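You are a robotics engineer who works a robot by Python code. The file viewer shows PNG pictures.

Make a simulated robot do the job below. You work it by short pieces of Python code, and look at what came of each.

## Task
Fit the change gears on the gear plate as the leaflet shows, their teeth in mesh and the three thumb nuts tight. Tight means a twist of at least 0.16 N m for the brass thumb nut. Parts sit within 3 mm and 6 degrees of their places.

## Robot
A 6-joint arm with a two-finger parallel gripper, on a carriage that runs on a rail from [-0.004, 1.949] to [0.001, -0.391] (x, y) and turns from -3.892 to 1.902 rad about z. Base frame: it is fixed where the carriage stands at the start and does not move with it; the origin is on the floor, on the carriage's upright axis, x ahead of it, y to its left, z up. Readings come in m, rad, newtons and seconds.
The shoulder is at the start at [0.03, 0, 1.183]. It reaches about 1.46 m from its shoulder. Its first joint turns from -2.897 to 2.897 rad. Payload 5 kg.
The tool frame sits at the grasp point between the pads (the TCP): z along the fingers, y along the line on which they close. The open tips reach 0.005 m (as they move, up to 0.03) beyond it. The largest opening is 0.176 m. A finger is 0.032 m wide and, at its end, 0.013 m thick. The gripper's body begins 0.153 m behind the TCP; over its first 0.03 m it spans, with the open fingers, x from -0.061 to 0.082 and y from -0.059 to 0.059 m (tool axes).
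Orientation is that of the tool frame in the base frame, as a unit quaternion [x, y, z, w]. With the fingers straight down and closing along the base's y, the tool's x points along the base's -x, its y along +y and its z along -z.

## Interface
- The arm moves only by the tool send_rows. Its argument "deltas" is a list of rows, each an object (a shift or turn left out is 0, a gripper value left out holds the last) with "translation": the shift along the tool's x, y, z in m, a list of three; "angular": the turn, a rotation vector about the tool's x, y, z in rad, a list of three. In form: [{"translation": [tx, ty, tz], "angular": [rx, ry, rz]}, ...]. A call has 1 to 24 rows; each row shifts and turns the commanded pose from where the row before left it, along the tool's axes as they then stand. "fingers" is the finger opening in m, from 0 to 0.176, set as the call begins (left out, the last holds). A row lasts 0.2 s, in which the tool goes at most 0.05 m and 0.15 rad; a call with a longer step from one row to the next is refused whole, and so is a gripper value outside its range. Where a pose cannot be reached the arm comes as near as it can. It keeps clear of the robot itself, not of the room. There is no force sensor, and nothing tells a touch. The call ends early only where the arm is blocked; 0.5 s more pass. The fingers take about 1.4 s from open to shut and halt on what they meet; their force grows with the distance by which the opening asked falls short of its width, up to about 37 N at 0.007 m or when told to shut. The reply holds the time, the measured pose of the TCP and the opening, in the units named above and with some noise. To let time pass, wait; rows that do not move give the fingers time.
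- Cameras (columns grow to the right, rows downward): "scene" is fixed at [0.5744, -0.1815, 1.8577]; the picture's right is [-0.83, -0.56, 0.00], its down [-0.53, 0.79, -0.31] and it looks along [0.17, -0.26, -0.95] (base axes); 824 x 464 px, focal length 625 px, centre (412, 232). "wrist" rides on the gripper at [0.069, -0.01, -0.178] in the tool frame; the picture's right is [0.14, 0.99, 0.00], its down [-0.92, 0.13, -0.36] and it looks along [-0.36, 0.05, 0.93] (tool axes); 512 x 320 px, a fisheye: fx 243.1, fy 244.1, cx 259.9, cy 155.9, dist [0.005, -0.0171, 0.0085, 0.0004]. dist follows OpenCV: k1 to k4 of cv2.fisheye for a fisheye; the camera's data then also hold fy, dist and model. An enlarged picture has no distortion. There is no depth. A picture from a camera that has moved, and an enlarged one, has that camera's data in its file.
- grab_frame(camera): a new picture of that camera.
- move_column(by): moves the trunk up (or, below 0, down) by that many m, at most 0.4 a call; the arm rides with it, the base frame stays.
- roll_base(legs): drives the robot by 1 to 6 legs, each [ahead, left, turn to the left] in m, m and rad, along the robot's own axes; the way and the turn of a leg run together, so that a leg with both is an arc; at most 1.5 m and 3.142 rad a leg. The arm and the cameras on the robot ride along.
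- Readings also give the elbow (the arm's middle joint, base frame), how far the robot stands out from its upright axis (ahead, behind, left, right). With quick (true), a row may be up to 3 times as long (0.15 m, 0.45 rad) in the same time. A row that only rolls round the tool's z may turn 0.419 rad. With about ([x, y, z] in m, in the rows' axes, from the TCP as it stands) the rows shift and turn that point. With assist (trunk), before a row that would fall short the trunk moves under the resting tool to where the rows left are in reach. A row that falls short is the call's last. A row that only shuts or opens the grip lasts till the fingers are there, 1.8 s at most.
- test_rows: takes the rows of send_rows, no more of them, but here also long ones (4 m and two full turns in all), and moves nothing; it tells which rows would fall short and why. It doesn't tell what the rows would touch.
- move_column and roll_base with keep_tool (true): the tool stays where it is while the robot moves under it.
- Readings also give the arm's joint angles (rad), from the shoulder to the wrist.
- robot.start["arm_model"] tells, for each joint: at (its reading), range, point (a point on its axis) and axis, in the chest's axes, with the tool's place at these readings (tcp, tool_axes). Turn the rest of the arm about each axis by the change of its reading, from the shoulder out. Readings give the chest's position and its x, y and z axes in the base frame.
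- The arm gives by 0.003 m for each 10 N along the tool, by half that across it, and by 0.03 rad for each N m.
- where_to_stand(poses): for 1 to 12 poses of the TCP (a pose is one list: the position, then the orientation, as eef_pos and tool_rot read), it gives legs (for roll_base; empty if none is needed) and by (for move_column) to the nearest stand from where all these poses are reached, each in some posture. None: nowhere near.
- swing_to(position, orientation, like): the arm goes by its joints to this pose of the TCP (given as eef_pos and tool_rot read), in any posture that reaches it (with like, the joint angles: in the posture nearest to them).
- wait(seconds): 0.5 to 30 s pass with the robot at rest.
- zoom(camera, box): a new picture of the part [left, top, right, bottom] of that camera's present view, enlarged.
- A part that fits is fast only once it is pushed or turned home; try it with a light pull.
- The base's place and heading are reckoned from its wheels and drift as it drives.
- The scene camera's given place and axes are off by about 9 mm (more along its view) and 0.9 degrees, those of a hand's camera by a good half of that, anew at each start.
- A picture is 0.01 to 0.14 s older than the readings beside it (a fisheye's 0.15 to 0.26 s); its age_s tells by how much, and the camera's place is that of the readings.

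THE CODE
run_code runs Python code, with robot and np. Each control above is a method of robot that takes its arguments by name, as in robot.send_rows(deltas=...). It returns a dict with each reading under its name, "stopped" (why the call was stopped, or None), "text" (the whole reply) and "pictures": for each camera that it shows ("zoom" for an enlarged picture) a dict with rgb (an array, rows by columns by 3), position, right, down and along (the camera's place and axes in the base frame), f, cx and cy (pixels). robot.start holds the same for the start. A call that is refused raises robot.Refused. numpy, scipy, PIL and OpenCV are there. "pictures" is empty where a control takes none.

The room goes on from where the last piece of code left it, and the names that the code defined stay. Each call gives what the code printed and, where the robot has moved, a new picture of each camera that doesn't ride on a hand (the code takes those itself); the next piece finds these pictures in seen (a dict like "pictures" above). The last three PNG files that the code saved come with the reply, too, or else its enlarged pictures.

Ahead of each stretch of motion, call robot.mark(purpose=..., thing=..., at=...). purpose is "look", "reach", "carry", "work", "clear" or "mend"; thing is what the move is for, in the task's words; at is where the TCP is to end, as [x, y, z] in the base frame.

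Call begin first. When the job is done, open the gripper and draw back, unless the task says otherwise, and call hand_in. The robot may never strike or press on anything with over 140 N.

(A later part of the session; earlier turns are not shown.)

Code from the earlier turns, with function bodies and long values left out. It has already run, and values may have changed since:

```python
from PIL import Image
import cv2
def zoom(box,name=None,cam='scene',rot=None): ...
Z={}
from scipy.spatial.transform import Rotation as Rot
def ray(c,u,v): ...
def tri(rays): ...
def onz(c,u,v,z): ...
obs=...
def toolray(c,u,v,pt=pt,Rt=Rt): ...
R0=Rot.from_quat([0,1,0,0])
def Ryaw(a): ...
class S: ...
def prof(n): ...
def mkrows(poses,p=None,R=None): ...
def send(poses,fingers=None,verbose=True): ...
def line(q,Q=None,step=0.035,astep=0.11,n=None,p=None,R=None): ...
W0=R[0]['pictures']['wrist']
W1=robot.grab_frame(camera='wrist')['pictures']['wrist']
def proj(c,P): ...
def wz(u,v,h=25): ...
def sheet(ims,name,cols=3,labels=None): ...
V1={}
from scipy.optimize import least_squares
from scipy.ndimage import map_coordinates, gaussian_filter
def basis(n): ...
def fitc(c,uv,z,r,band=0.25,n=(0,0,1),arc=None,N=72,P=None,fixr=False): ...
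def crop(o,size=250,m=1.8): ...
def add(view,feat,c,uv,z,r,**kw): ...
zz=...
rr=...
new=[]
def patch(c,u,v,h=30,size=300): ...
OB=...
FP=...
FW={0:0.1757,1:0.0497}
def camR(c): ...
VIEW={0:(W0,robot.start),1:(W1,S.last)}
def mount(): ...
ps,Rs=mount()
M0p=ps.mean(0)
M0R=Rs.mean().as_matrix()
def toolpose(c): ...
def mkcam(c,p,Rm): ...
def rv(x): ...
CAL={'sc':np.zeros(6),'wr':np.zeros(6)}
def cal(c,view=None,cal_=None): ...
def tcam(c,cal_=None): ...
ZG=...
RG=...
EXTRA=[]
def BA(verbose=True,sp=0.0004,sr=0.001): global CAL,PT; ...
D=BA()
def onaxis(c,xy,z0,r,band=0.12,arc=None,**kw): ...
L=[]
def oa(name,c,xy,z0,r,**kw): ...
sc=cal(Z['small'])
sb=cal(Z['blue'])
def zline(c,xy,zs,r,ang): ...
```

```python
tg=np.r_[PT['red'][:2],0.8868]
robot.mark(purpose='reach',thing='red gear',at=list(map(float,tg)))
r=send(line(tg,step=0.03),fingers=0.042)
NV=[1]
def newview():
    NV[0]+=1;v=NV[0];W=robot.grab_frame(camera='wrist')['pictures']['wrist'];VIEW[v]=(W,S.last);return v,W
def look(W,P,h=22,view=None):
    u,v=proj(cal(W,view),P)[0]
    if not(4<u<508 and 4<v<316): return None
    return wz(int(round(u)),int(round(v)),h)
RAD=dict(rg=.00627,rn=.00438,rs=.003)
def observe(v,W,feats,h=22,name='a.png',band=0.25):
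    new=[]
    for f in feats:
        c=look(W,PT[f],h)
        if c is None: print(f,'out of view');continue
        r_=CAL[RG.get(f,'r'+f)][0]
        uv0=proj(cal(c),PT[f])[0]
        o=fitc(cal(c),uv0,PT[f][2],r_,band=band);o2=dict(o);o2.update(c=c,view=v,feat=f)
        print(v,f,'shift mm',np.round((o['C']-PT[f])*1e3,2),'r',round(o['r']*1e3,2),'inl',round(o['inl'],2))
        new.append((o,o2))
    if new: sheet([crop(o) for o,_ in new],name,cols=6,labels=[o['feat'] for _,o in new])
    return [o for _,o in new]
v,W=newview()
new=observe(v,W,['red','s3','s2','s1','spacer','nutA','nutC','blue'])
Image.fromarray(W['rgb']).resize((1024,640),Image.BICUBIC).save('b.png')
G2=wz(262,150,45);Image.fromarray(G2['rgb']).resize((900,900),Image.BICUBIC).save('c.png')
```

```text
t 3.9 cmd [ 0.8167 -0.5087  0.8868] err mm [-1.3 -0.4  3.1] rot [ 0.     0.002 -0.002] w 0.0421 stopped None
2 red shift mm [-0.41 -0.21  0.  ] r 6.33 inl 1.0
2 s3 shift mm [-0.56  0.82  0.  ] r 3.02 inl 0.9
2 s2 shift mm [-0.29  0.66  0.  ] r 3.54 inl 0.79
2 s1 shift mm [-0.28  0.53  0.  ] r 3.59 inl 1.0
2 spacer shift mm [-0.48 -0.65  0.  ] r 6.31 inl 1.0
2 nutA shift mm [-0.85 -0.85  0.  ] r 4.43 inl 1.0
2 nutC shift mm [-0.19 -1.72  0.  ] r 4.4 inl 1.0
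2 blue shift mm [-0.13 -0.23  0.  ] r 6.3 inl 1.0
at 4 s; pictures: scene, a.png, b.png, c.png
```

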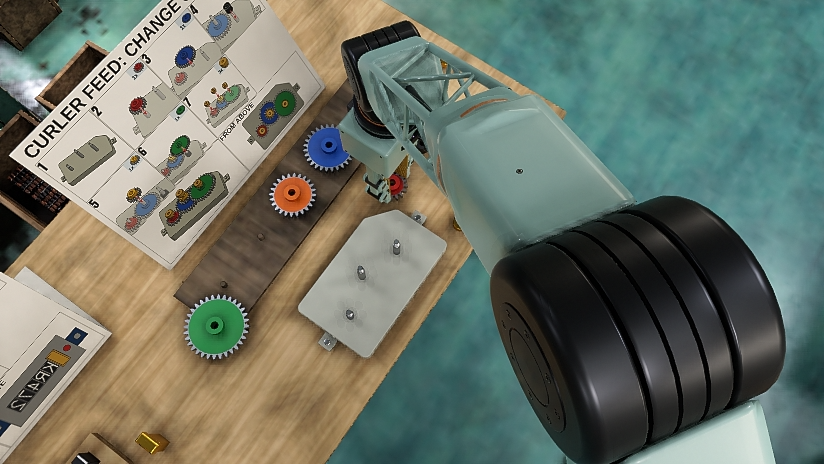

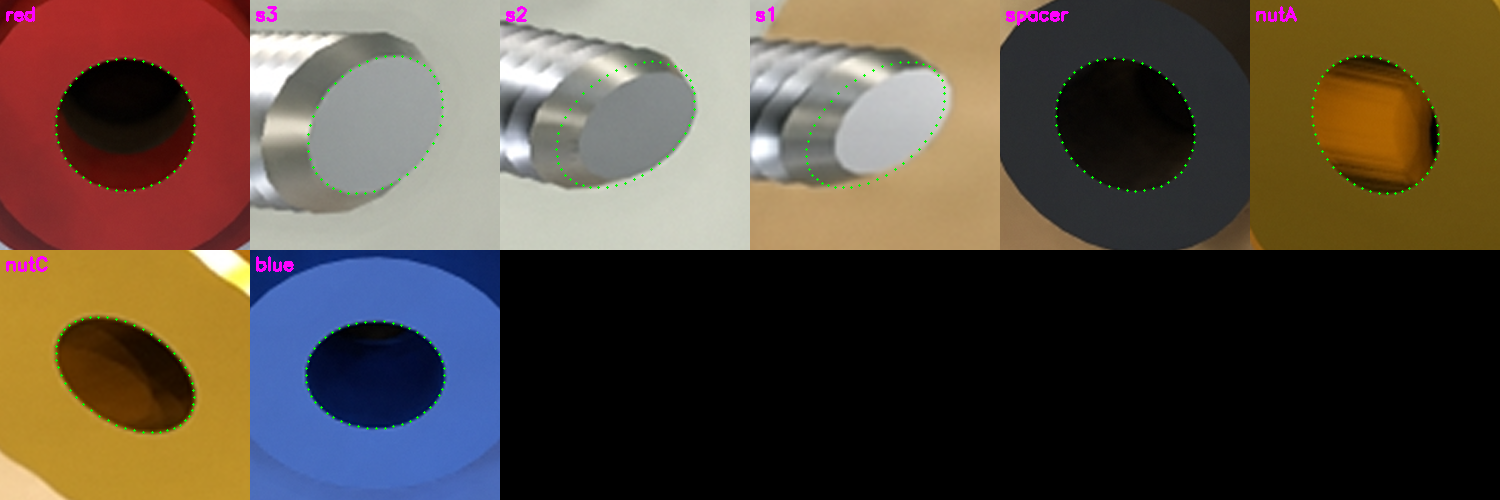

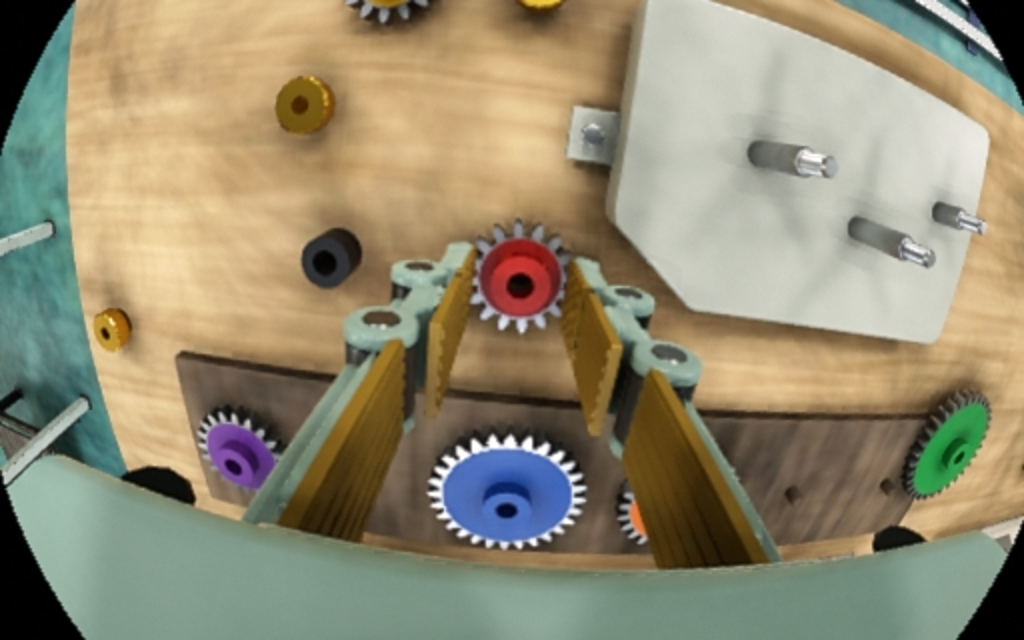

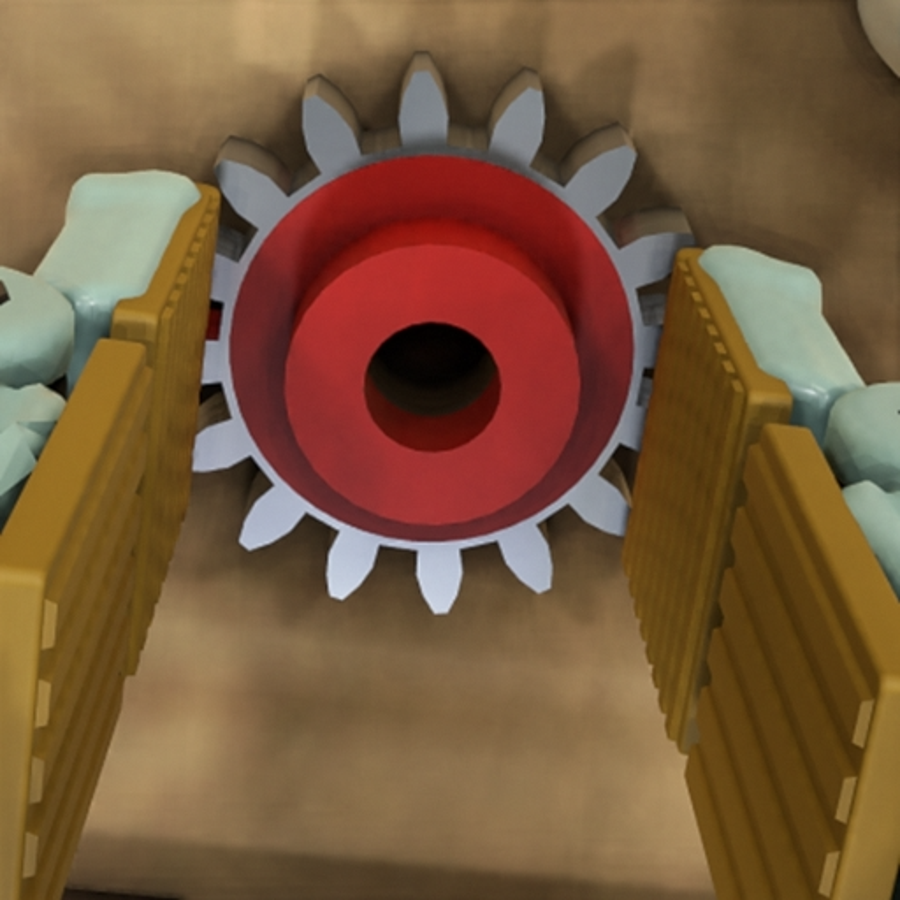

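```python
print(S.last['text']); print(toolpose(W))
print(mount()[0])
OB+=[o for o in new if o['feat'] not in('s1','s2')]
def px(c,u,v,k): return ((u+.5)/k-.5,(v+.5)/k-.5)
k=900/512
FP+=[(G2,*px(G2,219,187,k),1,-1,2),(G2,*px(G2,677,251,k),1,1,2),(G2,*px(G2,622,555,k),-1,1,2)];FW[2]=0.0421
D=BA()
print([d for d in D if d[0]==2])
c=wz(240,140,18);sheet([c,wz(283,143,18)],'a.png',cols=2)
zoom([355,160,425,215],'b.png');
```

```text
time: 3.9
eef_pos: [0.8154, -0.5091, 0.8899]
tool_rot: [0.001, 1.0, 0.0, -0.001]
width: 0.0421
joint angles: [0.574, 0.974, 0.0, 1.347, 0.0, 0.82, -0.572]
elbow: [0.5014, -0.3053, 1.5114]
joints allow a turn about the tool's z of: [3.491, -2.443]
trunk travel left (down, up): [-0.15, 0.2]
robot x, y, heading: [-0.0028, 0.0021, -0.004]
stands out: [0.888, 0.247, 2.179, 0.621]
chest position: [0.0003, 0.0003, 1.1823]
chest axes: [[1.0, -0.0001, 0.0002], [0.0001, 1.0, -0.0001], [-0.0002, 0.0001, 1.0]]
(array([ 0.8175, -0.5092,  0.8885]), array([[-1.    ,  0.0022, -0.0042],
       [ 0.0022,  1.    ,  0.0013],
       [ 0.0042,  0.0013, -1.    ]]))
[[ 0.071  -0.0079 -0.1787]
 [ 0.071  -0.0084 -0.1792]
 [ 0.0685 -0.0085 -0.1777]]
cost 14.00059463850057 n 85
sc [-3.8  -8.21 -2.41 -2.41 17.27 13.96] +- [2.13 2.26 2.61 2.37 2.23 1.48]
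wr [ 0.41 -2.04 -4.01 -4.27 -8.44  4.07] +- [0.4  0.33 1.11 1.35 1.7  1.3 ]
fa [15.78  0.16] +- [0.1  0.18]
('v', 0) [ 0.26 -0.01  0.17 -0.08 -0.71 -0.19] +- [0.4  0.36 0.39 0.9  1.   0.78]
('v', 1) [-0.51 -0.07  0.19 -0.14  2.2  -0.53] +- [0.32 0.27 0.3  0.79 1.16 0.68]
('v', 2) [ 0.19  0.1  -0.37  0.48 -1.21  0.41] +- [0.33 0.3  0.35 0.78 1.   0.69]
('tip', 0) [4.7] +- [0.98]
('tip', 1) [30.01] +- [1.18]
('tip', 2) [30.62] +- [1.29]
('xy', 'red') [ 815.86 -508.92] +- [0.51 0.31]
zg [865.3] +- [1.34]
rg [6.26] +- [0.03]
('xy', 'yellow') [ 680.66 -584.79] +- [0.47 0.35]
('xy', 'spacer') [ 815.86 -600.36] +- [0.52 0.36]
zsp [865.48] +- [1.4]
('xy', 'nutA') [ 744.22 -617.24] +- [0.46 0.34]
zn [863.36] +- [1.33]
rn [4.38] +- [0.03]
('xy', 'nutB') [ 680.7  -518.26] +- [0.46 0.34]
('xy', 'nutC') [ 877.69 -765.67] +- [0.7  0.65]
('xy', 'blue') [ 942.17 -499.62] +- [0.75 0.38]
zb [875.4] +- [1.4]
('xy', 'orange') [ 939.93 -394.24] +- [0.79 0.52]
('xy', 'purple') [ 945.62 -665.47] +- [0.77 0.55]
('xy', 's3') [ 737.81 -412.68] +- [0.44 0.42]
zs2 [926.07] +- [1.27]
rs [2.99] +- [0.03]
('xy', 's2') [ 759.08 -346.45] +- [0.5  0.55]
('xy', 's1') [ 736.18 -283.91] +- [0.55 0.69]
zs1 [905.86] +- [1.32]
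[(2, 'red', array([0.1, 0.1]), np.float64(-0.14)), (2, 's3', array([-0.1, -0.1]), np.float64(0.05)), (2, 'spacer', array([-0.,  0.]), np.float64(-0.07)), (2, 'nutA', array([ 0.1, -0. ]), np.float64(-0.13)), (2, 'nutC', array([ 0., -0.]), np.float64(0.05)), (2, 'blue', array([-0.1,  0.1]), np.float64(-0.03)), (2, 'fing', array([1.8, 0.5]), 0), (2, 'fing', array([-0.3, -1.8]), 0), (2, 'fing', array([-0.8,  1.5]), 0)]
at 4 s; pictures: a.png, b.png
```

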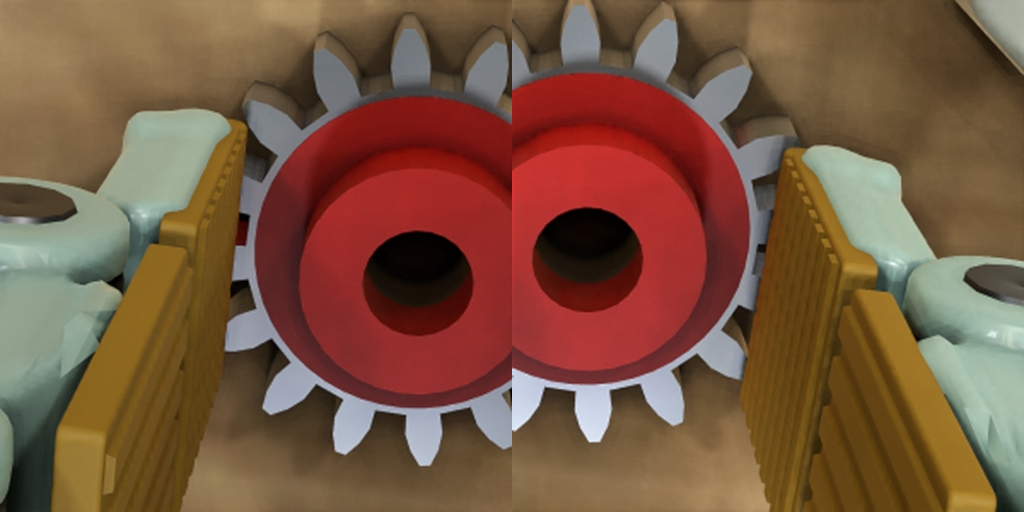

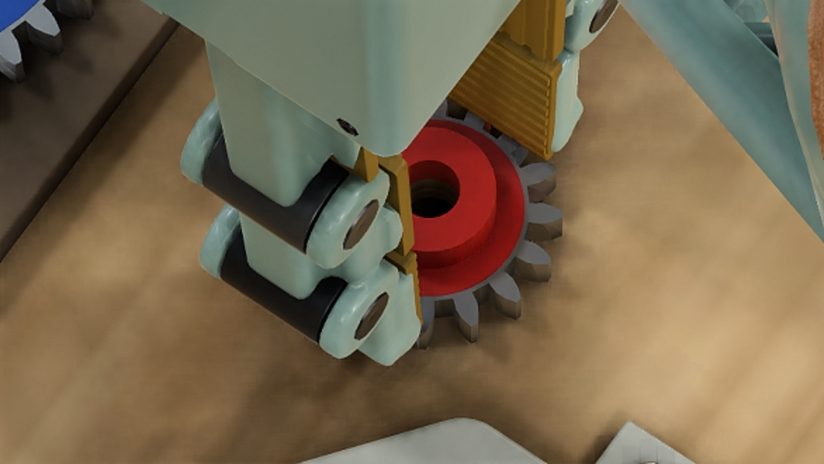

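```python
def grip(w):
    r=robot.send_rows(deltas=[{'translation':[0,0,0],'angular':[0,0,0]}],fingers=float(w));S.last=r
    print('grip',r['time'],r['width'],np.round((np.array(r['eef_pos'])-S.p)*1e3,1),r['stopped']);return r
def arc(q,Q=None,zc=None,rad=0.035,step=0.03,astep=0.1,turn=(0.1,0.9),p=None,R=None):
    """rise to zc, cross, sink to q, with rounded corners and a smooth speed profile"""
    p=S.p if p is None else p;R=S.R if R is None else R;Q=R if Q is None else Q;q=np.array(q,float)
    zc=max(zc,p[2],q[2]);a=np.r_[p[:2],zc];b=np.r_[q[:2],zc];d=b-a;Ld=np.linalg.norm(d);u=d/max(Ld,1e-9)
    r1=min(rad,zc-p[2],Ld/2);r2=min(rad,zc-q[2],Ld/2);up=np.array([0,0,1.])
    t=np.linspace(0,1,20)[:,None]
    bez=lambda A,B,C:(1-t)**2*A+2*t*(1-t)*B+t*t*C
    pts=np.vstack([p,bez(a-up*r1,a,a+u*r1),bez(b-u*r2,b,b-up*r2),q])
    s=np.r_[0,np.cumsum(np.linalg.norm(np.diff(pts,axis=0),axis=1)+1e-12)]
    rvv=(R.inv()*Q).as_rotvec() if not isinstance(Q,(int,float)) else np.array([0,0,Q])
    n=int(min(24,max(3,np.ceil(1.5*s[-1]/step),np.ceil(2.6*np.linalg.norm(rvv)/astep))))
    out=[]
    for f in prof(n):
        g=np.clip((f-turn[0])/(turn[1]-turn[0]),0,1)
        out.append((np.array([np.interp(f*s[-1],s,pts[:,k]) for k in range(3)]),R*Rot.from_rotvec(rvv*g)))
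    return out
r=grip(0.018)
def held(rb=0.00626,ztool=0.0225,r2=None,z2=None,h=26,name='a.png',xy=(0,0)):
    """the held part's bore in the tool frame; its depth from the known hub radius"""
    c=wz(*np.round(proj(tcam(W0),[xy[0],xy[1],ztool])[0]).astype(int),h);t=tcam(c)
    o=fitc(t,None,None,rb,P=[xy[0],xy[1],ztool],band=0.4);L=[o]
    X=t['position']+(o['C']-t['position'])*rb/o['r'];print('bore',np.round(o['C']*1e3,2),'r',round(o['r']*1e3,2),'by radius',np.round(X*1e3,2),o['inl'])
    if r2:
        o2=fitc(t,None,None,r2*o['r']/rb,P=o['C']+[0,0,z2 or 0],band=0.06);L.append(o2)
        X2=t['position']+(o2['C']-t['position'])*r2/o2['r'];print('ring',np.round(o2['C']*1e3,2),'r',round(o2['r']*1e3,2),'by radius',np.round(X2*1e3,2),o2['inl'])
    sheet([crop(x,size=400,m=1.5) for x in L]+[c['rgb']],name,cols=3)
    return c,L
c,L=held(r2=.0136)
```

```text
grip 4.9 0.0264 [-0.3  0.1  2.7] None
bore [ 1.54 -0.01 22.5 ] r 6.29 by radius [ 1.84 -0.05 21.62] 1.0
ring [ 1.55 -0.01 22.5 ] r 13.55 by radius [ 1.28  0.03 23.3 ] 0.9444444444444444
at 5 s; pictures: scene, a.png
```

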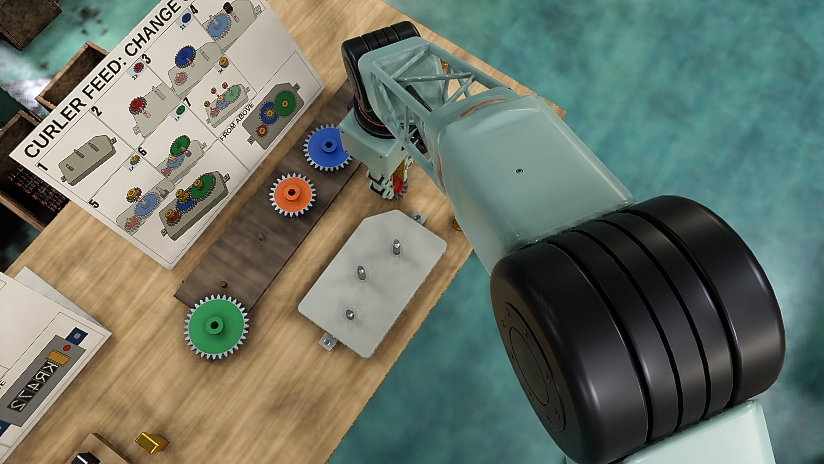

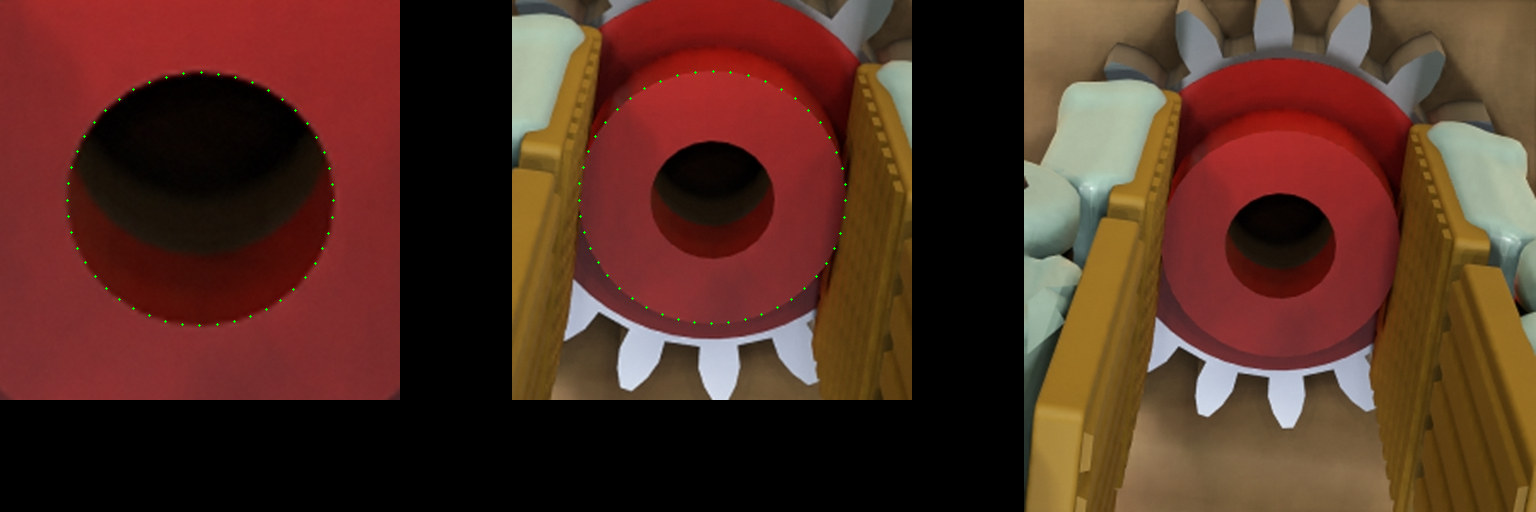

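```python
HB=np.array([.0015,0,.0228])
tg=np.r_[PT['s1'][:2]+[HB[0],0],0.955]
robot.mark(purpose='carry',thing='red gear',at=[float(tg[0]),float(tg[1]),0.912])
r=send(arc(tg,zc=0.99,rad=0.03,step=0.035))
v,W=newview()
print(toolpose(W)[0])
Image.fromarray(W['rgb']).resize((1024,640),Image.BICUBIC).save('b.png')
c,L=held(r2=.0136,name='c.png')
new=observe(v,W,['s3','s2','spacer','nutA','nutB','yellow','blue','orange'])
```

```text
t 8.4 cmd [ 0.7377 -0.2839  0.955 ] err mm [0.  0.2 0.4] rot [ 0.002  0.002 -0.002] w 0.0264 stopped None
[ 0.7385 -0.286   0.9534]
bore [ 1.56  0.01 22.5 ] r 6.3 by radius [ 1.98 -0.05 21.25] 0.9305555555555556
ring [ 1.55  0.01 22.5 ] r 13.54 by radius [ 1.26  0.06 23.36] 0.9166666666666666
3 s3 shift mm [-0.97 -0.16  0.  ] r 3.25 inl 0.56
3 s2 shift mm [ 0.12 -0.66  0.  ] r 3.0 inl 0.5
3 spacer shift mm [-2.29  0.51  0.  ] r 6.17 inl 1.0
3 nutA shift mm [-1.42  0.57  0.  ] r 4.28 inl 1.0
3 nutB shift mm [-0.47 -0.43  0.  ] r 4.32 inl 1.0
3 yellow shift mm [-0.57  0.21  0.  ] r 6.16 inl 1.0
3 blue shift mm [-0.01 -0.6   0.  ] r 5.89 inl 0.57
3 orange shift mm [-0.37 -1.44  0.  ] r 6.21 inl 0.5
at 8 s; pictures: scene, b.png, c.png, a.png
```

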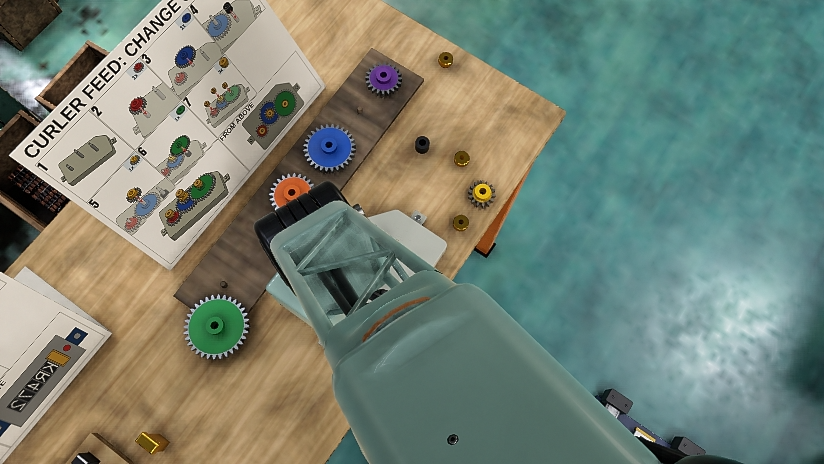

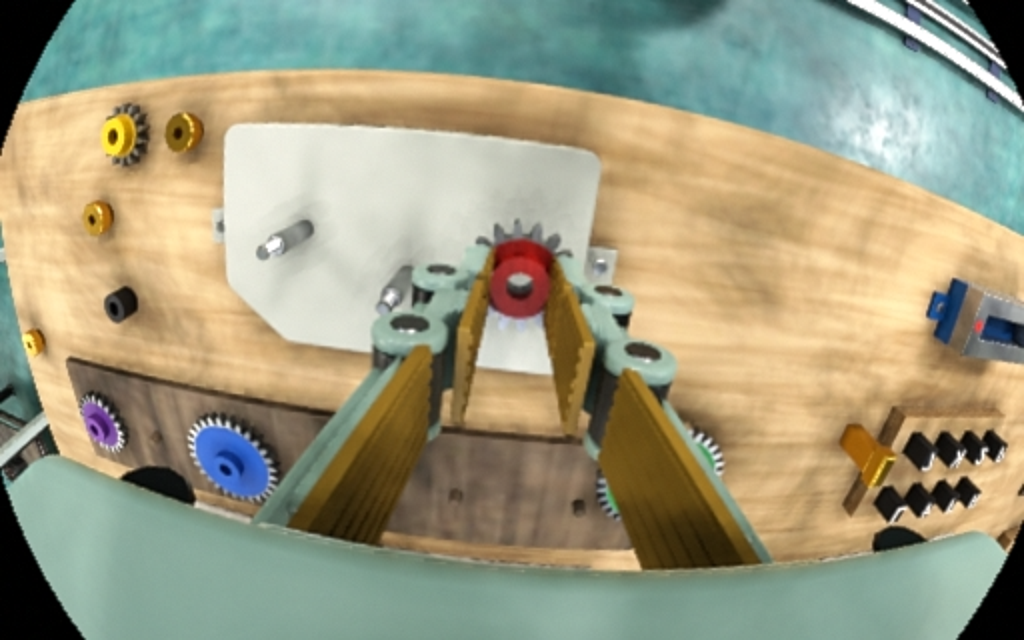

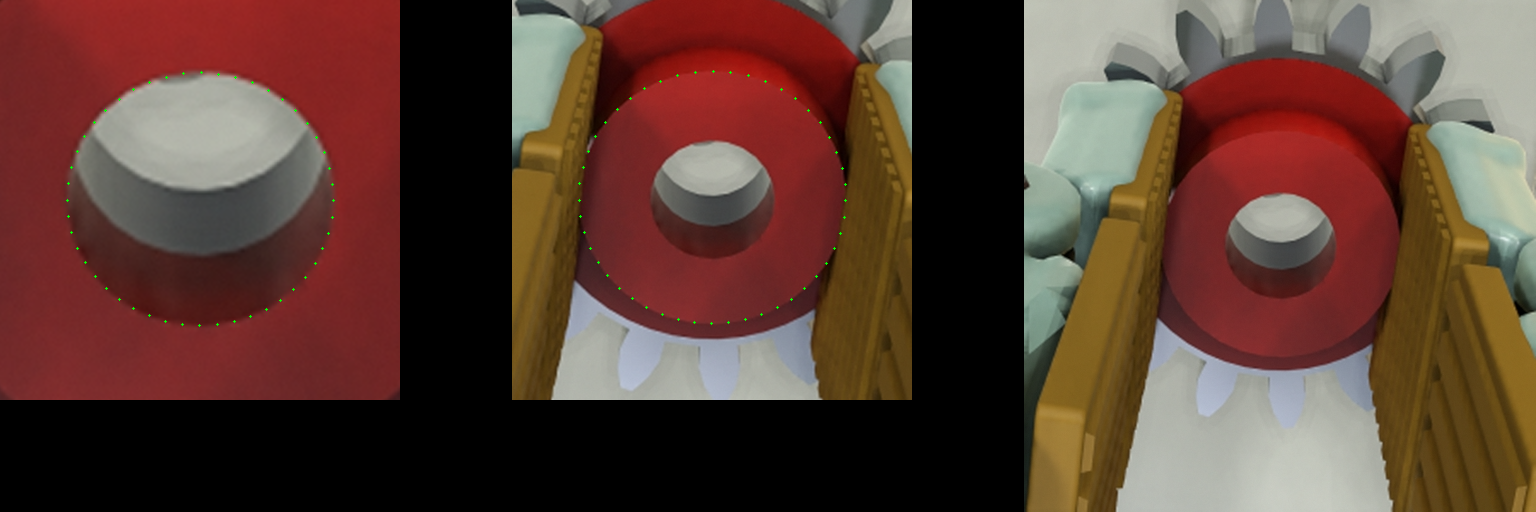

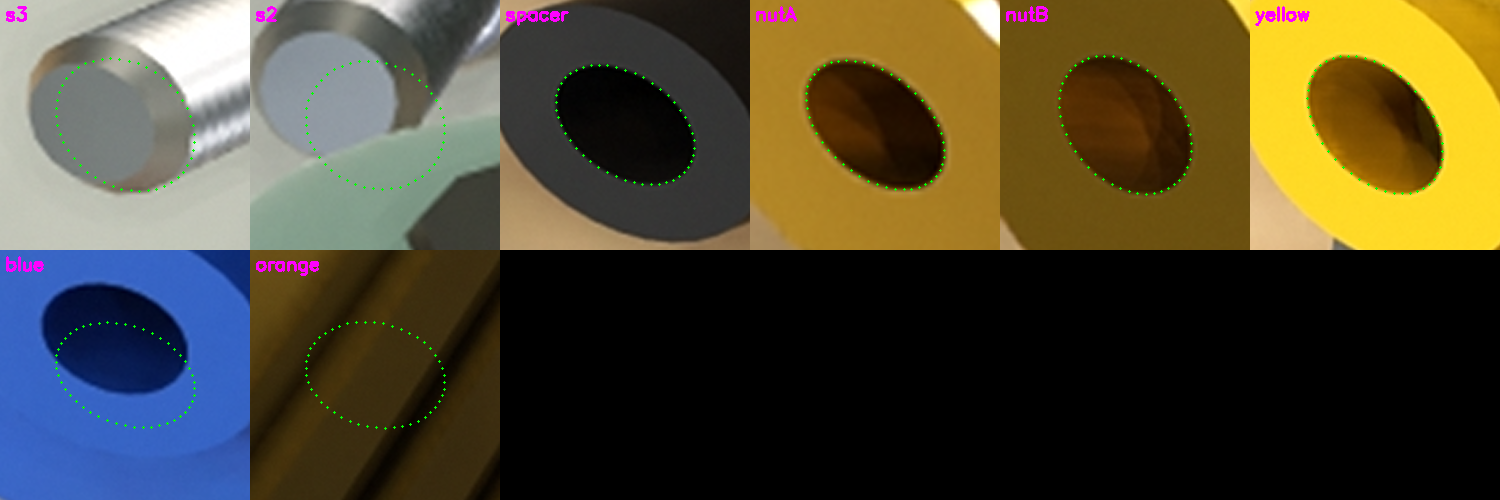

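```python
def findc(c,P,r,srch=0.004,stud=False,n=(0,0,1),band=0.1,arc=None):
    img=gaussian_filter(c['rgb'].astype(float),(1,1,0));e1,e2,_=basis(n)
    th=np.linspace(0,2*np.pi,48,endpoint=False) if arc is None else np.concatenate([np.radians(np.arange(a,b,6)) for a,b in arc])
    Dd=np.outer(np.cos(th),e1)+np.outer(np.sin(th),e2)
    g=np.arange(-srch,srch+1e-9,0.00012);G=np.array([(a,b) for a in g for b in g]);C=P+np.outer(G[:,0],e1)+np.outer(G[:,1],e2)
    def samp(rad):
        q=proj(c,(C[:,None,:]+Dd[None]*rad).reshape(-1,3))
        return np.stack([map_coordinates(img[...,k],[q[:,1],q[:,0]],order=1,mode='nearest') for k in range(3)],1).reshape(len(C),-1,3)
    a=samp(r-.00025);b=samp(r+.00025)
    sc=np.sqrt(np.minimum(np.linalg.norm(a-b,axis=2),40)).mean(1)
    if stud:
        m=np.median(samp(r*0.5),axis=1)[:,None,:]
        sc-=np.sqrt(np.minimum(np.linalg.norm(a-m,axis=2),40)).mean(1)
    return fitc(c,None,None,r,P=C[sc.argmax()],band=band,n=n,arc=arc,fixr=stud)
def observe(v,W,feats,h=22,name='a.png',srch=0.004):
    new=[]
    for f in feats:
        c=look(W,PT[f],h)
        if c is None: print(f,'out of view');continue
        r_=CAL[RG.get(f,'r'+f)][0];st=f in('s1','s2','s3')
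        o=findc(cal(c,v),PT[f],r_,stud=st,srch=srch,band=0.08);o2=dict(o);o2.update(c=c,view=v,feat=f,nor=st)
        print(v,f,'shift mm',np.round((o['C']-PT[f])*1e3,2),'r',round(o['r']*1e3,2),'inl',round(o['inl'],2))
        new.append((o,o2))
    if new: sheet([crop(o) for o,_ in new],name,cols=6,labels=[o['feat'] for _,o in new])
    return [o for _,o in new]
CMD={0:(np.array([0.6157,-0.6193,1.1436]),R0,0.0007),1:(S.log[0][0],R0,0.0006),2:(S.log[1][0],R0,0.005),3:(S.p.copy(),S.R,0.0006)}
def vpose(v,P=None):
    P=CAL if P is None else P
    p,Rt=toolpose(VIEW[v][0]);d=P[('v',v)];return p+d[:3],rv(d[3:])@Rt
def pri(P):
    out=[]
    for v,(p0,Rc,s) in CMD.items():
        if ('v',v) not in P: continue
        p,Rt=vpose(v,P);r=VIEW[v][1]
        out+=list((p-p0)/s)+list((p-r['eef_pos'])/0.0008)+list(Rot.from_matrix(Rt@Rot.from_quat(r['tool_rot']).as_matrix().T).as_rotvec()/0.002)
    return out
EXTRA[:]=[pri]
new=observe(3,W,['s3','s2','spacer','nutA','nutB','yellow','blue','purple','nutC'])
```

```text
3 s3 shift mm [-0.83 -1.76  0.  ] r 2.99 inl 1.0
3 s2 shift mm [-0.98 -2.77  0.  ] r 2.99 inl 1.0
3 spacer shift mm [-2.3   0.51  0.  ] r 6.16 inl 1.0
3 nutA shift mm [-1.44  0.57  0.  ] r 4.27 inl 1.0
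3 nutB shift mm [-0.49 -0.44  0.  ] r 4.32 inl 1.0
3 yellow shift mm [-0.59  0.19  0.  ] r 6.17 inl 1.0
3 blue shift mm [-4.02 -1.02  0.  ] r 6.15 inl 1.0
3 purple shift mm [-4.33  1.32  0.  ] r 6.14 inl 1.0
3 nutC shift mm [-3.4   2.42  0.  ] r 4.26 inl 1.0
at 8 s; pictures: a.png
```

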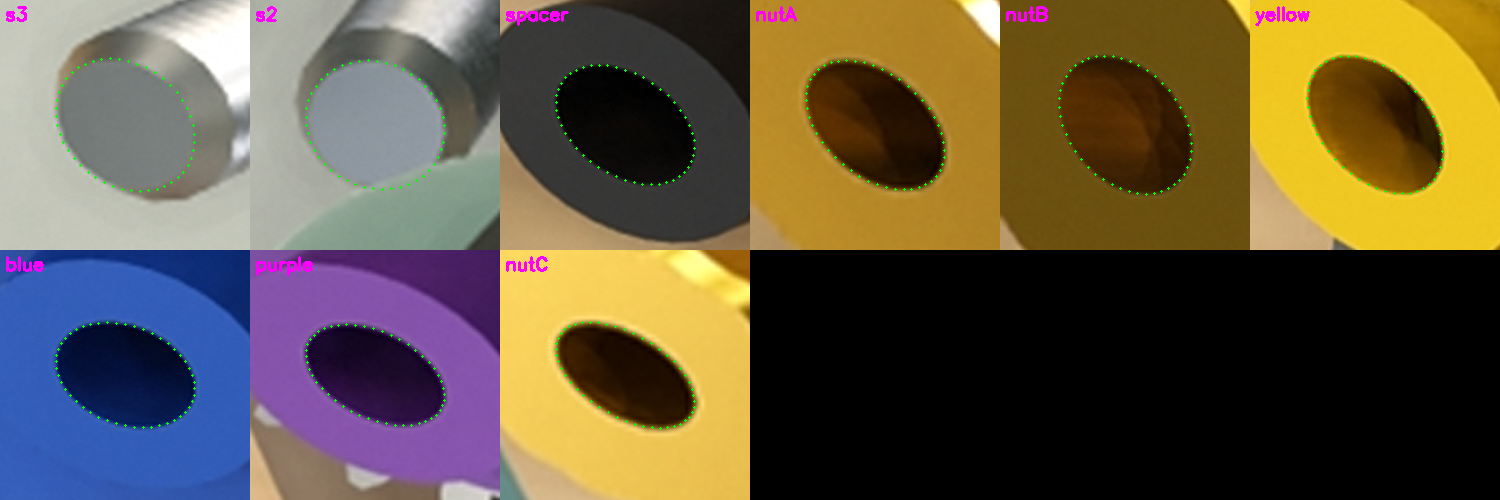

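```python
OB+=new
# redo the two stud tops of view 2 from their stored pictures is not possible; go on with the rest
D=BA(sp=0.0012,sr=0.002)
print([d for d in D if np.abs(d[2]).max()>0.35 and d[1]!='fing'])
def report():
    for v in CMD:
        if ('v',v) not in CAL: continue
        p,Rt=vpose(v);print(v,'true-cmd mm',np.round((p-CMD[v][0])*1e3,2),'rot mrad',np.round(Rot.from_matrix(Rt@CMD[v][1].as_matrix().T).as_rotvec()*1e3,1),'read-true',np.round((VIEW[v][1]['eef_pos']-p)*1e3,2))
report()
c,L=held(r2=.0136,name='c.png')
```

```text
cost 26.343851570952324 n 146
sc [-1.76 -9.76 -4.97 -2.26 19.46 13.96] +- [1.92 1.67 2.07 1.76 2.02 1.32]
wr [ 0.01 -1.9  -4.27 -3.47 -6.17  3.71] +- [0.38 0.28 1.1  1.1  1.52 1.2 ]
fa [15.78  0.2 ] +- [0.1  0.18]
('v', 0) [ 0.44  0.17 -0.21  0.3  -1.21 -0.34] +- [0.43 0.42 0.45 1.15 1.21 0.95]
('v', 1) [-0.95 -0.16 -0.59 -0.18  2.61 -0.81] +- [0.34 0.31 0.32 0.92 1.02 0.76]
('v', 2) [-0.5  -0.05 -0.76  0.58 -1.42 -0.02] +- [0.37 0.32 0.37 0.88 0.94 0.77]
('v', 3) [-0.68  2.33  2.4  -0.24 -2.32  1.77] +- [0.35 0.41 0.37 0.91 0.95 0.8 ]
('tip', 0) [4.68] +- [0.98]
('tip', 1) [30.2] +- [1.18]
('tip', 2) [30.82] +- [1.29]
('xy', 'red') [ 814.81 -509.12] +- [0.53 0.32]
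zg [865.92] +- [1.28]
rg [6.24] +- [0.02]
('xy', 'yellow') [ 680.1  -584.79] +- [0.49 0.39]
('xy', 'spacer') [ 814.92 -600.31] +- [0.55 0.4 ]
zsp [865.76] +- [1.28]
('xy', 'nutA') [ 743.46 -617.13] +- [0.51 0.41]
zn [863.86] +- [1.28]
rn [4.36] +- [0.03]
('xy', 'nutB') [ 680.11 -518.44] +- [0.46 0.34]
('xy', 'nutC') [ 876.46 -764.95] +- [0.75 0.68]
('xy', 'blue') [ 940.56 -499.86] +- [0.67 0.38]
zb [875.71] +- [1.28]
('xy', 'orange') [ 938.44 -394.86] +- [0.69 0.44]
('xy', 'purple') [ 944.1  -665.04] +- [0.74 0.55]
('xy', 's3') [ 737.24 -413.29] +- [0.42 0.31]
zs2 [926.58] +- [1.22]
rs [2.98] +- [0.03]
('xy', 's2') [ 758.42 -347.37] +- [0.44 0.36]
('xy', 's1') [ 735.56 -285.  ] +- [0.47 0.46]
zs1 [906.29] +- [1.27]
[(3, 'blue', array([-0. ,  0.5]), np.float64(0.11))]
0 true-cmd mm [ 0.61 -0.1   0.26] rot mrad [-0.1  0.2  0. ] read-true [-0.21 -0.4   0.54]
1 true-cmd mm [-0.62 -0.49  0.04] rot mrad [ 0.2  3.2 -3.2] read-true [0.72 0.39 0.26]
2 true-cmd mm [ 0.28 -0.56  0.93] rot mrad [ 1.9  2.7 -2.2] read-true [-1.6   0.2   2.17]
3 true-cmd mm [0.11 0.26 0.8 ] rot mrad [ 0.1  1.5 -1.3] read-true [-0.08 -0.04 -0.4 ]
bore [ 1.59  0.02 22.5 ] r 6.3 by radius [ 2.04 -0.05 21.17] 0.9305555555555556
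ring [ 1.59  0.03 22.5 ] r 13.54 by radius [ 1.3   0.07 23.36] 0.9305555555555556
at 8 s; pictures: c.png
```

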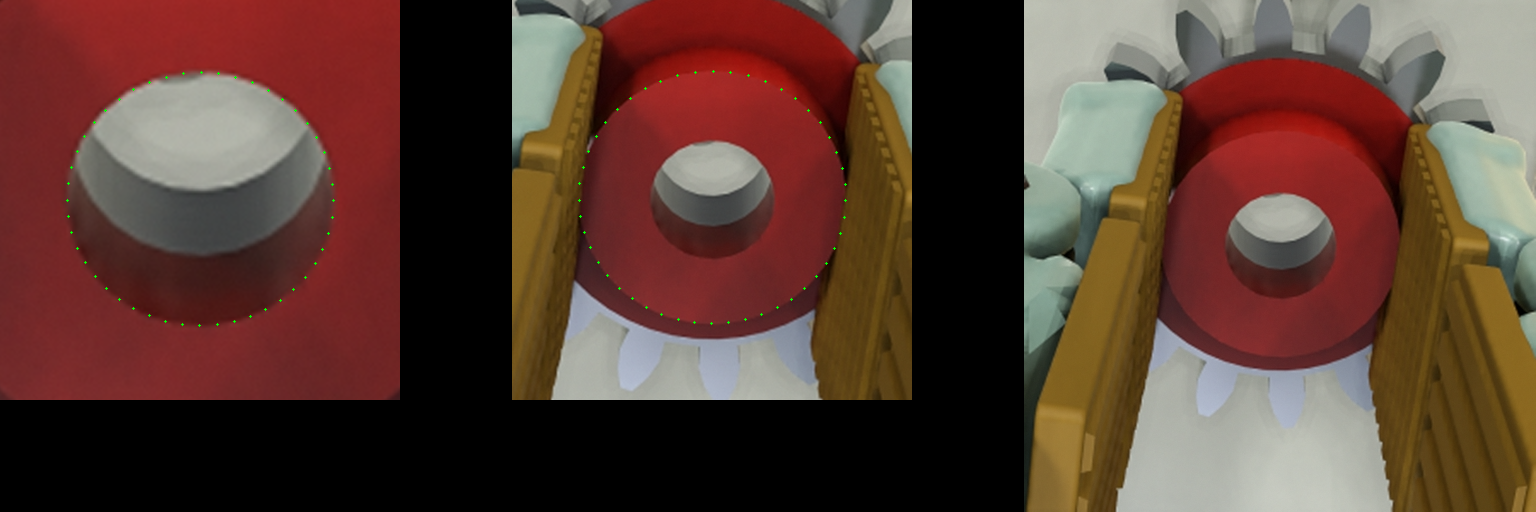

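```python
def intool(uvc,ztool):
    c,uv=uvc;return onz(tcam(c),uv[0],uv[1],ztool)
p2,R2=vpose(2);zt=(R2.T@(PT['red']-p2))[2];print('zt',zt)
HB=intool((c,L[0]['uv']),zt);print(HB)
p,Rt=vpose(3);B=p+Rt@(HB+[0,0,.02]);print('bottom',B,'off',(PT['s1']-B)*1e3)
d=PT['s1']-B
q1=S.p+np.r_[d[:2],-0.005];q2=S.p+np.r_[d[:2],0.8945-B[2]]
r=send([(S.p+np.r_[d[:2]*.7,-0.0015],S.R),(q1,S.R)]+line(q2,p=q1,n=3))
v,W=newview();CMD[v]=(S.p.copy(),S.R,0.0008)
new=observe(v,W,['s3','spacer','nutA','nutB','yellow','blue','purple'])
c,L=held(r2=.0136,name='c.png',h=20)
```

```text
zt 0.021812322774518327
[ 0.0018 -0.      0.0218]
bottom [ 0.7359 -0.2837  0.914 ] off [-0.3351 -1.3363 -7.6983]
t 9.9 cmd [ 0.7373 -0.2853  0.9355] err mm [-0.  -0.  -0.1] rot [ 0.     0.002 -0.002] w 0.0264 stopped None
4 s3 shift mm [ 0.23 -0.78  0.  ] r 2.98 inl 1.0
4 spacer shift mm [-0.02 -1.06  0.  ] r 6.24 inl 1.0
4 nutA shift mm [-0.13 -1.31  0.  ] r 4.35 inl 1.0
4 nutB shift mm [-0.3  -1.17  0.  ] r 4.37 inl 1.0
4 yellow shift mm [-0.38 -1.46  0.  ] r 6.24 inl 1.0
4 blue shift mm [-0.36 -0.51  0.  ] r 6.22 inl 1.0
4 purple shift mm [-0.25 -0.63  0.  ] r 6.15 inl 1.0
bore [ 1.6   0.02 22.5 ] r 6.29 by radius [ 1.96 -0.04 21.42] 0.9305555555555556
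ring [ 1.62  0.02 22.5 ] r 13.54 by radius [ 1.29  0.07 23.47] 0.9444444444444444
at 10 s; pictures: scene, a.png, c.png
```

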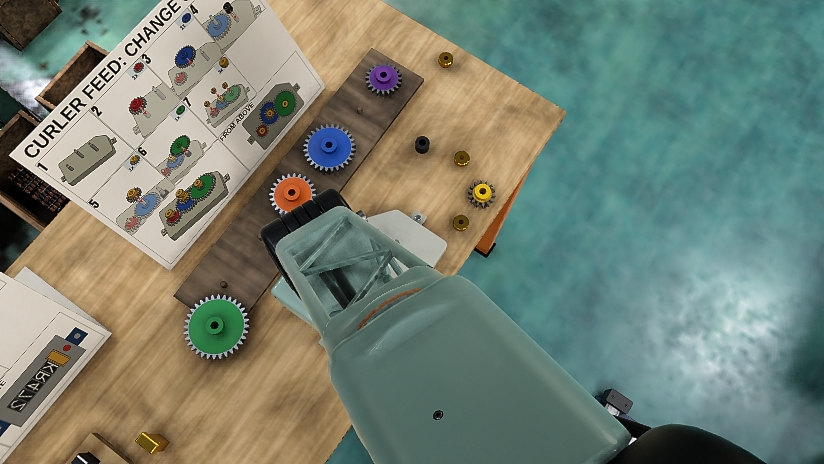

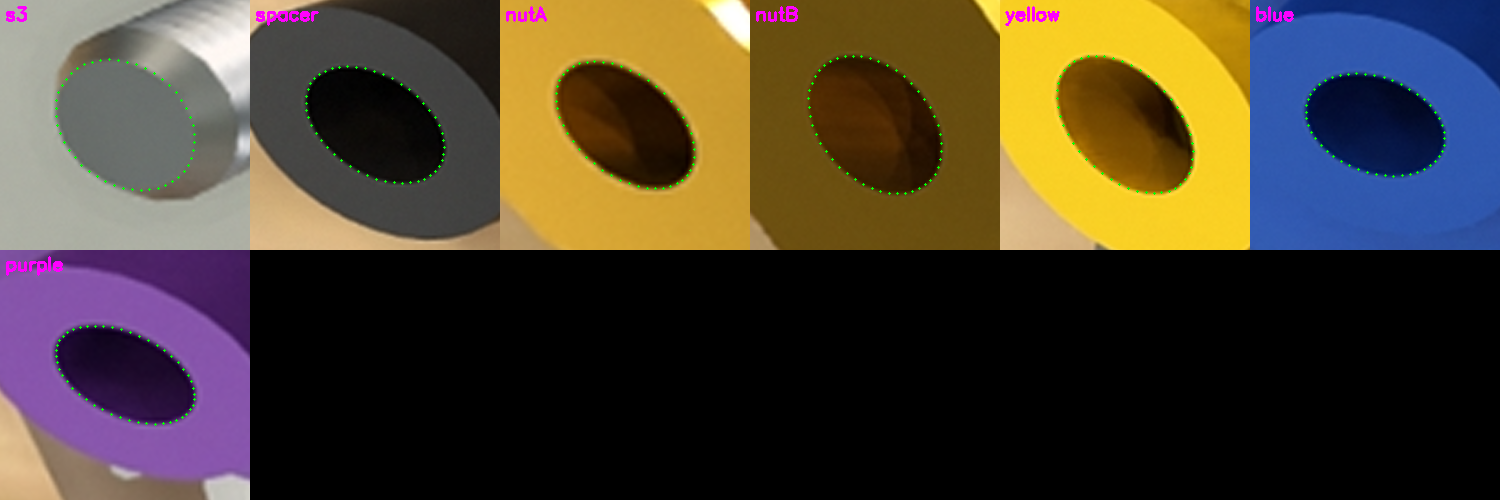

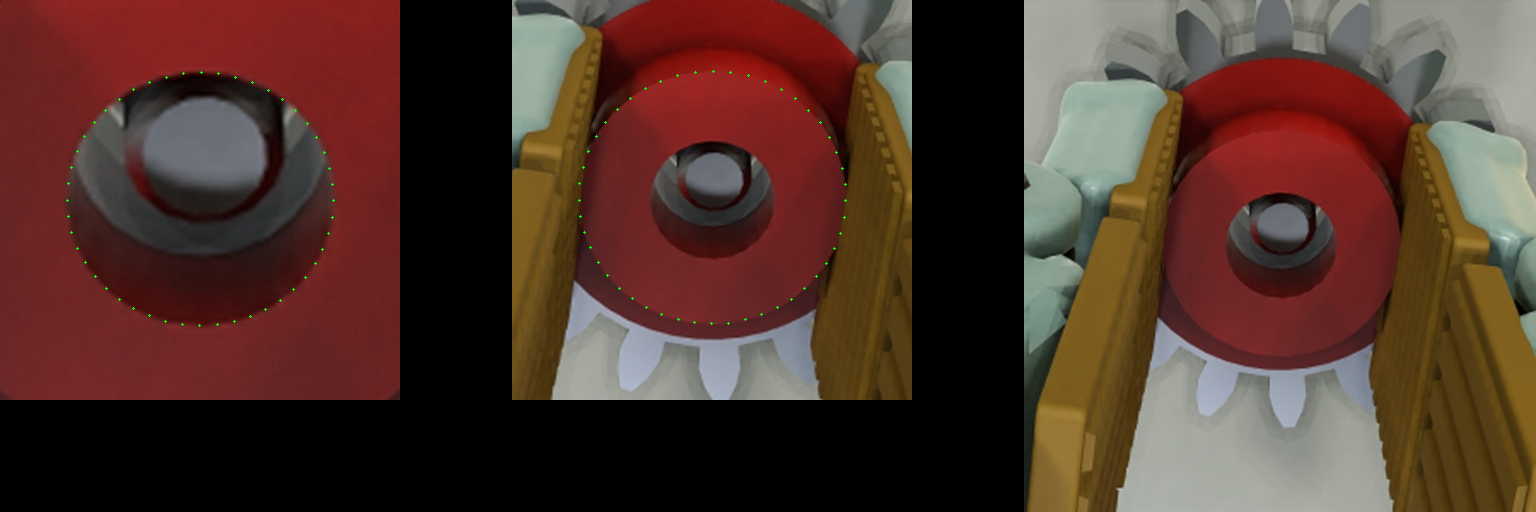

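```python
OB+=new
D=BA(verbose=False,sp=0.0012,sr=0.002)
new=observe(v,W,['s1'],srch=0.0015)
OB+=new
D=BA(verbose=False,sp=0.0012,sr=0.002);report()
print([d for d in D if np.abs(d[2]).max()>0.35 and d[1]!='fing'])
p2,R2=vpose(2);zt=(R2.T@(PT['red']-p2))[2]
HB=intool((c,L[0]['uv']),zt);print(HB)
p,Rt=vpose(v);B=p+Rt@(HB+[0,0,.02]);print('bottom',B,'off',(PT['s1']-B)*1e3,PT['s1'])
```

```text
cost 30.839631169306724 n 175
4 s1 shift mm [ 0.01 -0.02  0.  ] r 2.98 inl 1.0
cost 30.847542683244 n 177
0 true-cmd mm [ 0.6  -0.1   0.26] rot mrad [-0.1  0.2  0.1] read-true [-0.2  -0.4   0.54]
1 true-cmd mm [-0.67 -0.47  0.32] rot mrad [ 0.   4.1 -3.2] read-true [ 0.77  0.37 -0.02]
2 true-cmd mm [ 0.19 -0.51  1.26] rot mrad [ 1.7  3.3 -2.3] read-true [-1.51  0.14  1.84]
3 true-cmd mm [0.04 0.16 1.17] rot mrad [-0.1  2.1 -1.4] read-true [-0.02  0.05 -0.77]
4 true-cmd mm [ 0.23 -0.03 -1.07] rot mrad [ 0.6  1.  -1.9] read-true [-0.27 -0.02  0.96]
[(3, 'blue', array([0. , 0.5]), np.float64(0.1)), (4, 'yellow', array([0.1, 0.4]), np.float64(0.03))]
[ 0.0019 -0.      0.0217]
bottom [ 0.7357 -0.2853  0.8927] off [-0.2215  0.1658 14.062 ] [ 0.7354 -0.2851  0.9068]
at 10 s; pictures: a.png
```

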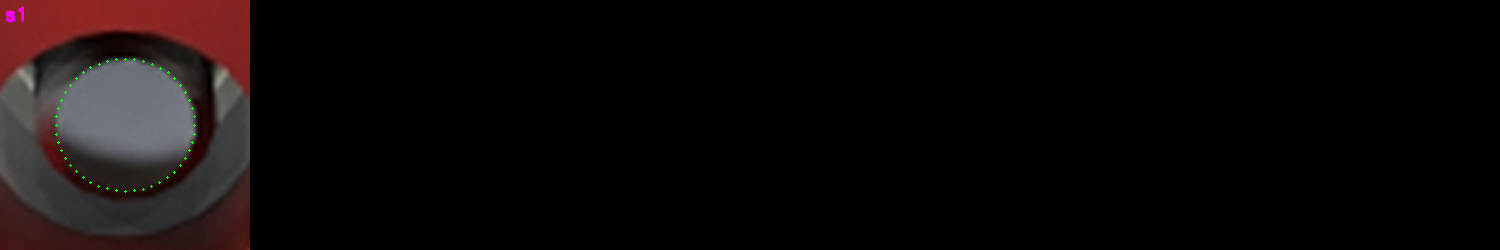

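```python
d=PT['s1']-B
q=S.p+np.r_[d[:2],-0.0232]
r=send([(S.p+np.r_[d[:2],-0.002],S.R)]+line(q,p=S.p+np.r_[d[:2],-0.002],n=5))
def pnp(v,obs_):
    def res(x):
        P=dict(CAL);P[('v',v)]=x;out=[]
        for o in obs_: out+=list((proj(cal(o['c'],v,P),PT[o['feat']])[0]-o['uv'])/0.5)
        return np.r_[out,x[:3]/0.0015,x[3:]/0.003]
    f=least_squares(res,np.zeros(6),x_scale=1e-3,loss='soft_l1',f_scale=2);CAL[('v',v)]=f.x
    p,Rt=vpose(v);print('pnp',v,'maxres',round(np.abs(f.fun[:-6]).max()*.5,2),'true-cmd',np.round((p-S.p)*1e3,2),'rot',np.round(Rot.from_matrix(Rt@S.R.as_matrix().T).as_rotvec()*1e3,1));return p,Rt
v,W=newview()
new=observe(v,W,['s3','s1','spacer','nutA','nutB','yellow','blue','purple'])
p,Rt=pnp(v,new)
c,L=held(r2=.0136,name='c.png',h=24)
HB2=intool((c,L[0]['uv']),zt);B=p+Rt@(HB2+[0,0,.02]);print(HB2,'bottom',B,'off',(PT['s1']-B)*1e3)
```

```text
t 11.3 cmd [ 0.7371 -0.2851  0.9123] err mm [-1.3 -0.1  0.2] rot [ 0.     0.    -0.002] w 0.0264 stopped None
5 s3 shift mm [0.4  1.03 0.  ] r 2.98 inl 1.0
5 s1 shift mm [ 0.43 -0.29  0.  ] r 2.98 inl 1.0
5 spacer shift mm [-0.42  2.72  0.  ] r 6.15 inl 1.0
5 nutA shift mm [0.4  2.63 0.  ] r 4.26 inl 1.0
5 nutB shift mm [0.94 1.51 0.  ] r 4.31 inl 1.0
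5 yellow shift mm [0.89 2.12 0.  ] r 6.15 inl 1.0
5 blue shift mm [-2.01  2.27  0.  ] r 6.15 inl 1.0
5 purple shift mm [-2.16  4.23  0.  ] r 6.07 inl 1.0
pnp 5 maxres 0.4 true-cmd [-0.07  0.05  1.57] rot [ 0.2 -1.6 -1.8]
bore [ 0.23  0.93 22.5 ] r 5.51 by radius [-9.44  2.45 50.57] 0.2777777777777778
ring [ 0.38  0.48 22.5 ] r 12.62 by radius [-5.14  1.31 38.55] 0.625
[0.0005 0.0009 0.0217] bottom [ 0.7366 -0.2841  0.8722] off [-1.1694 -0.9798 34.6233]
at 11 s; pictures: scene, a.png, c.png
```

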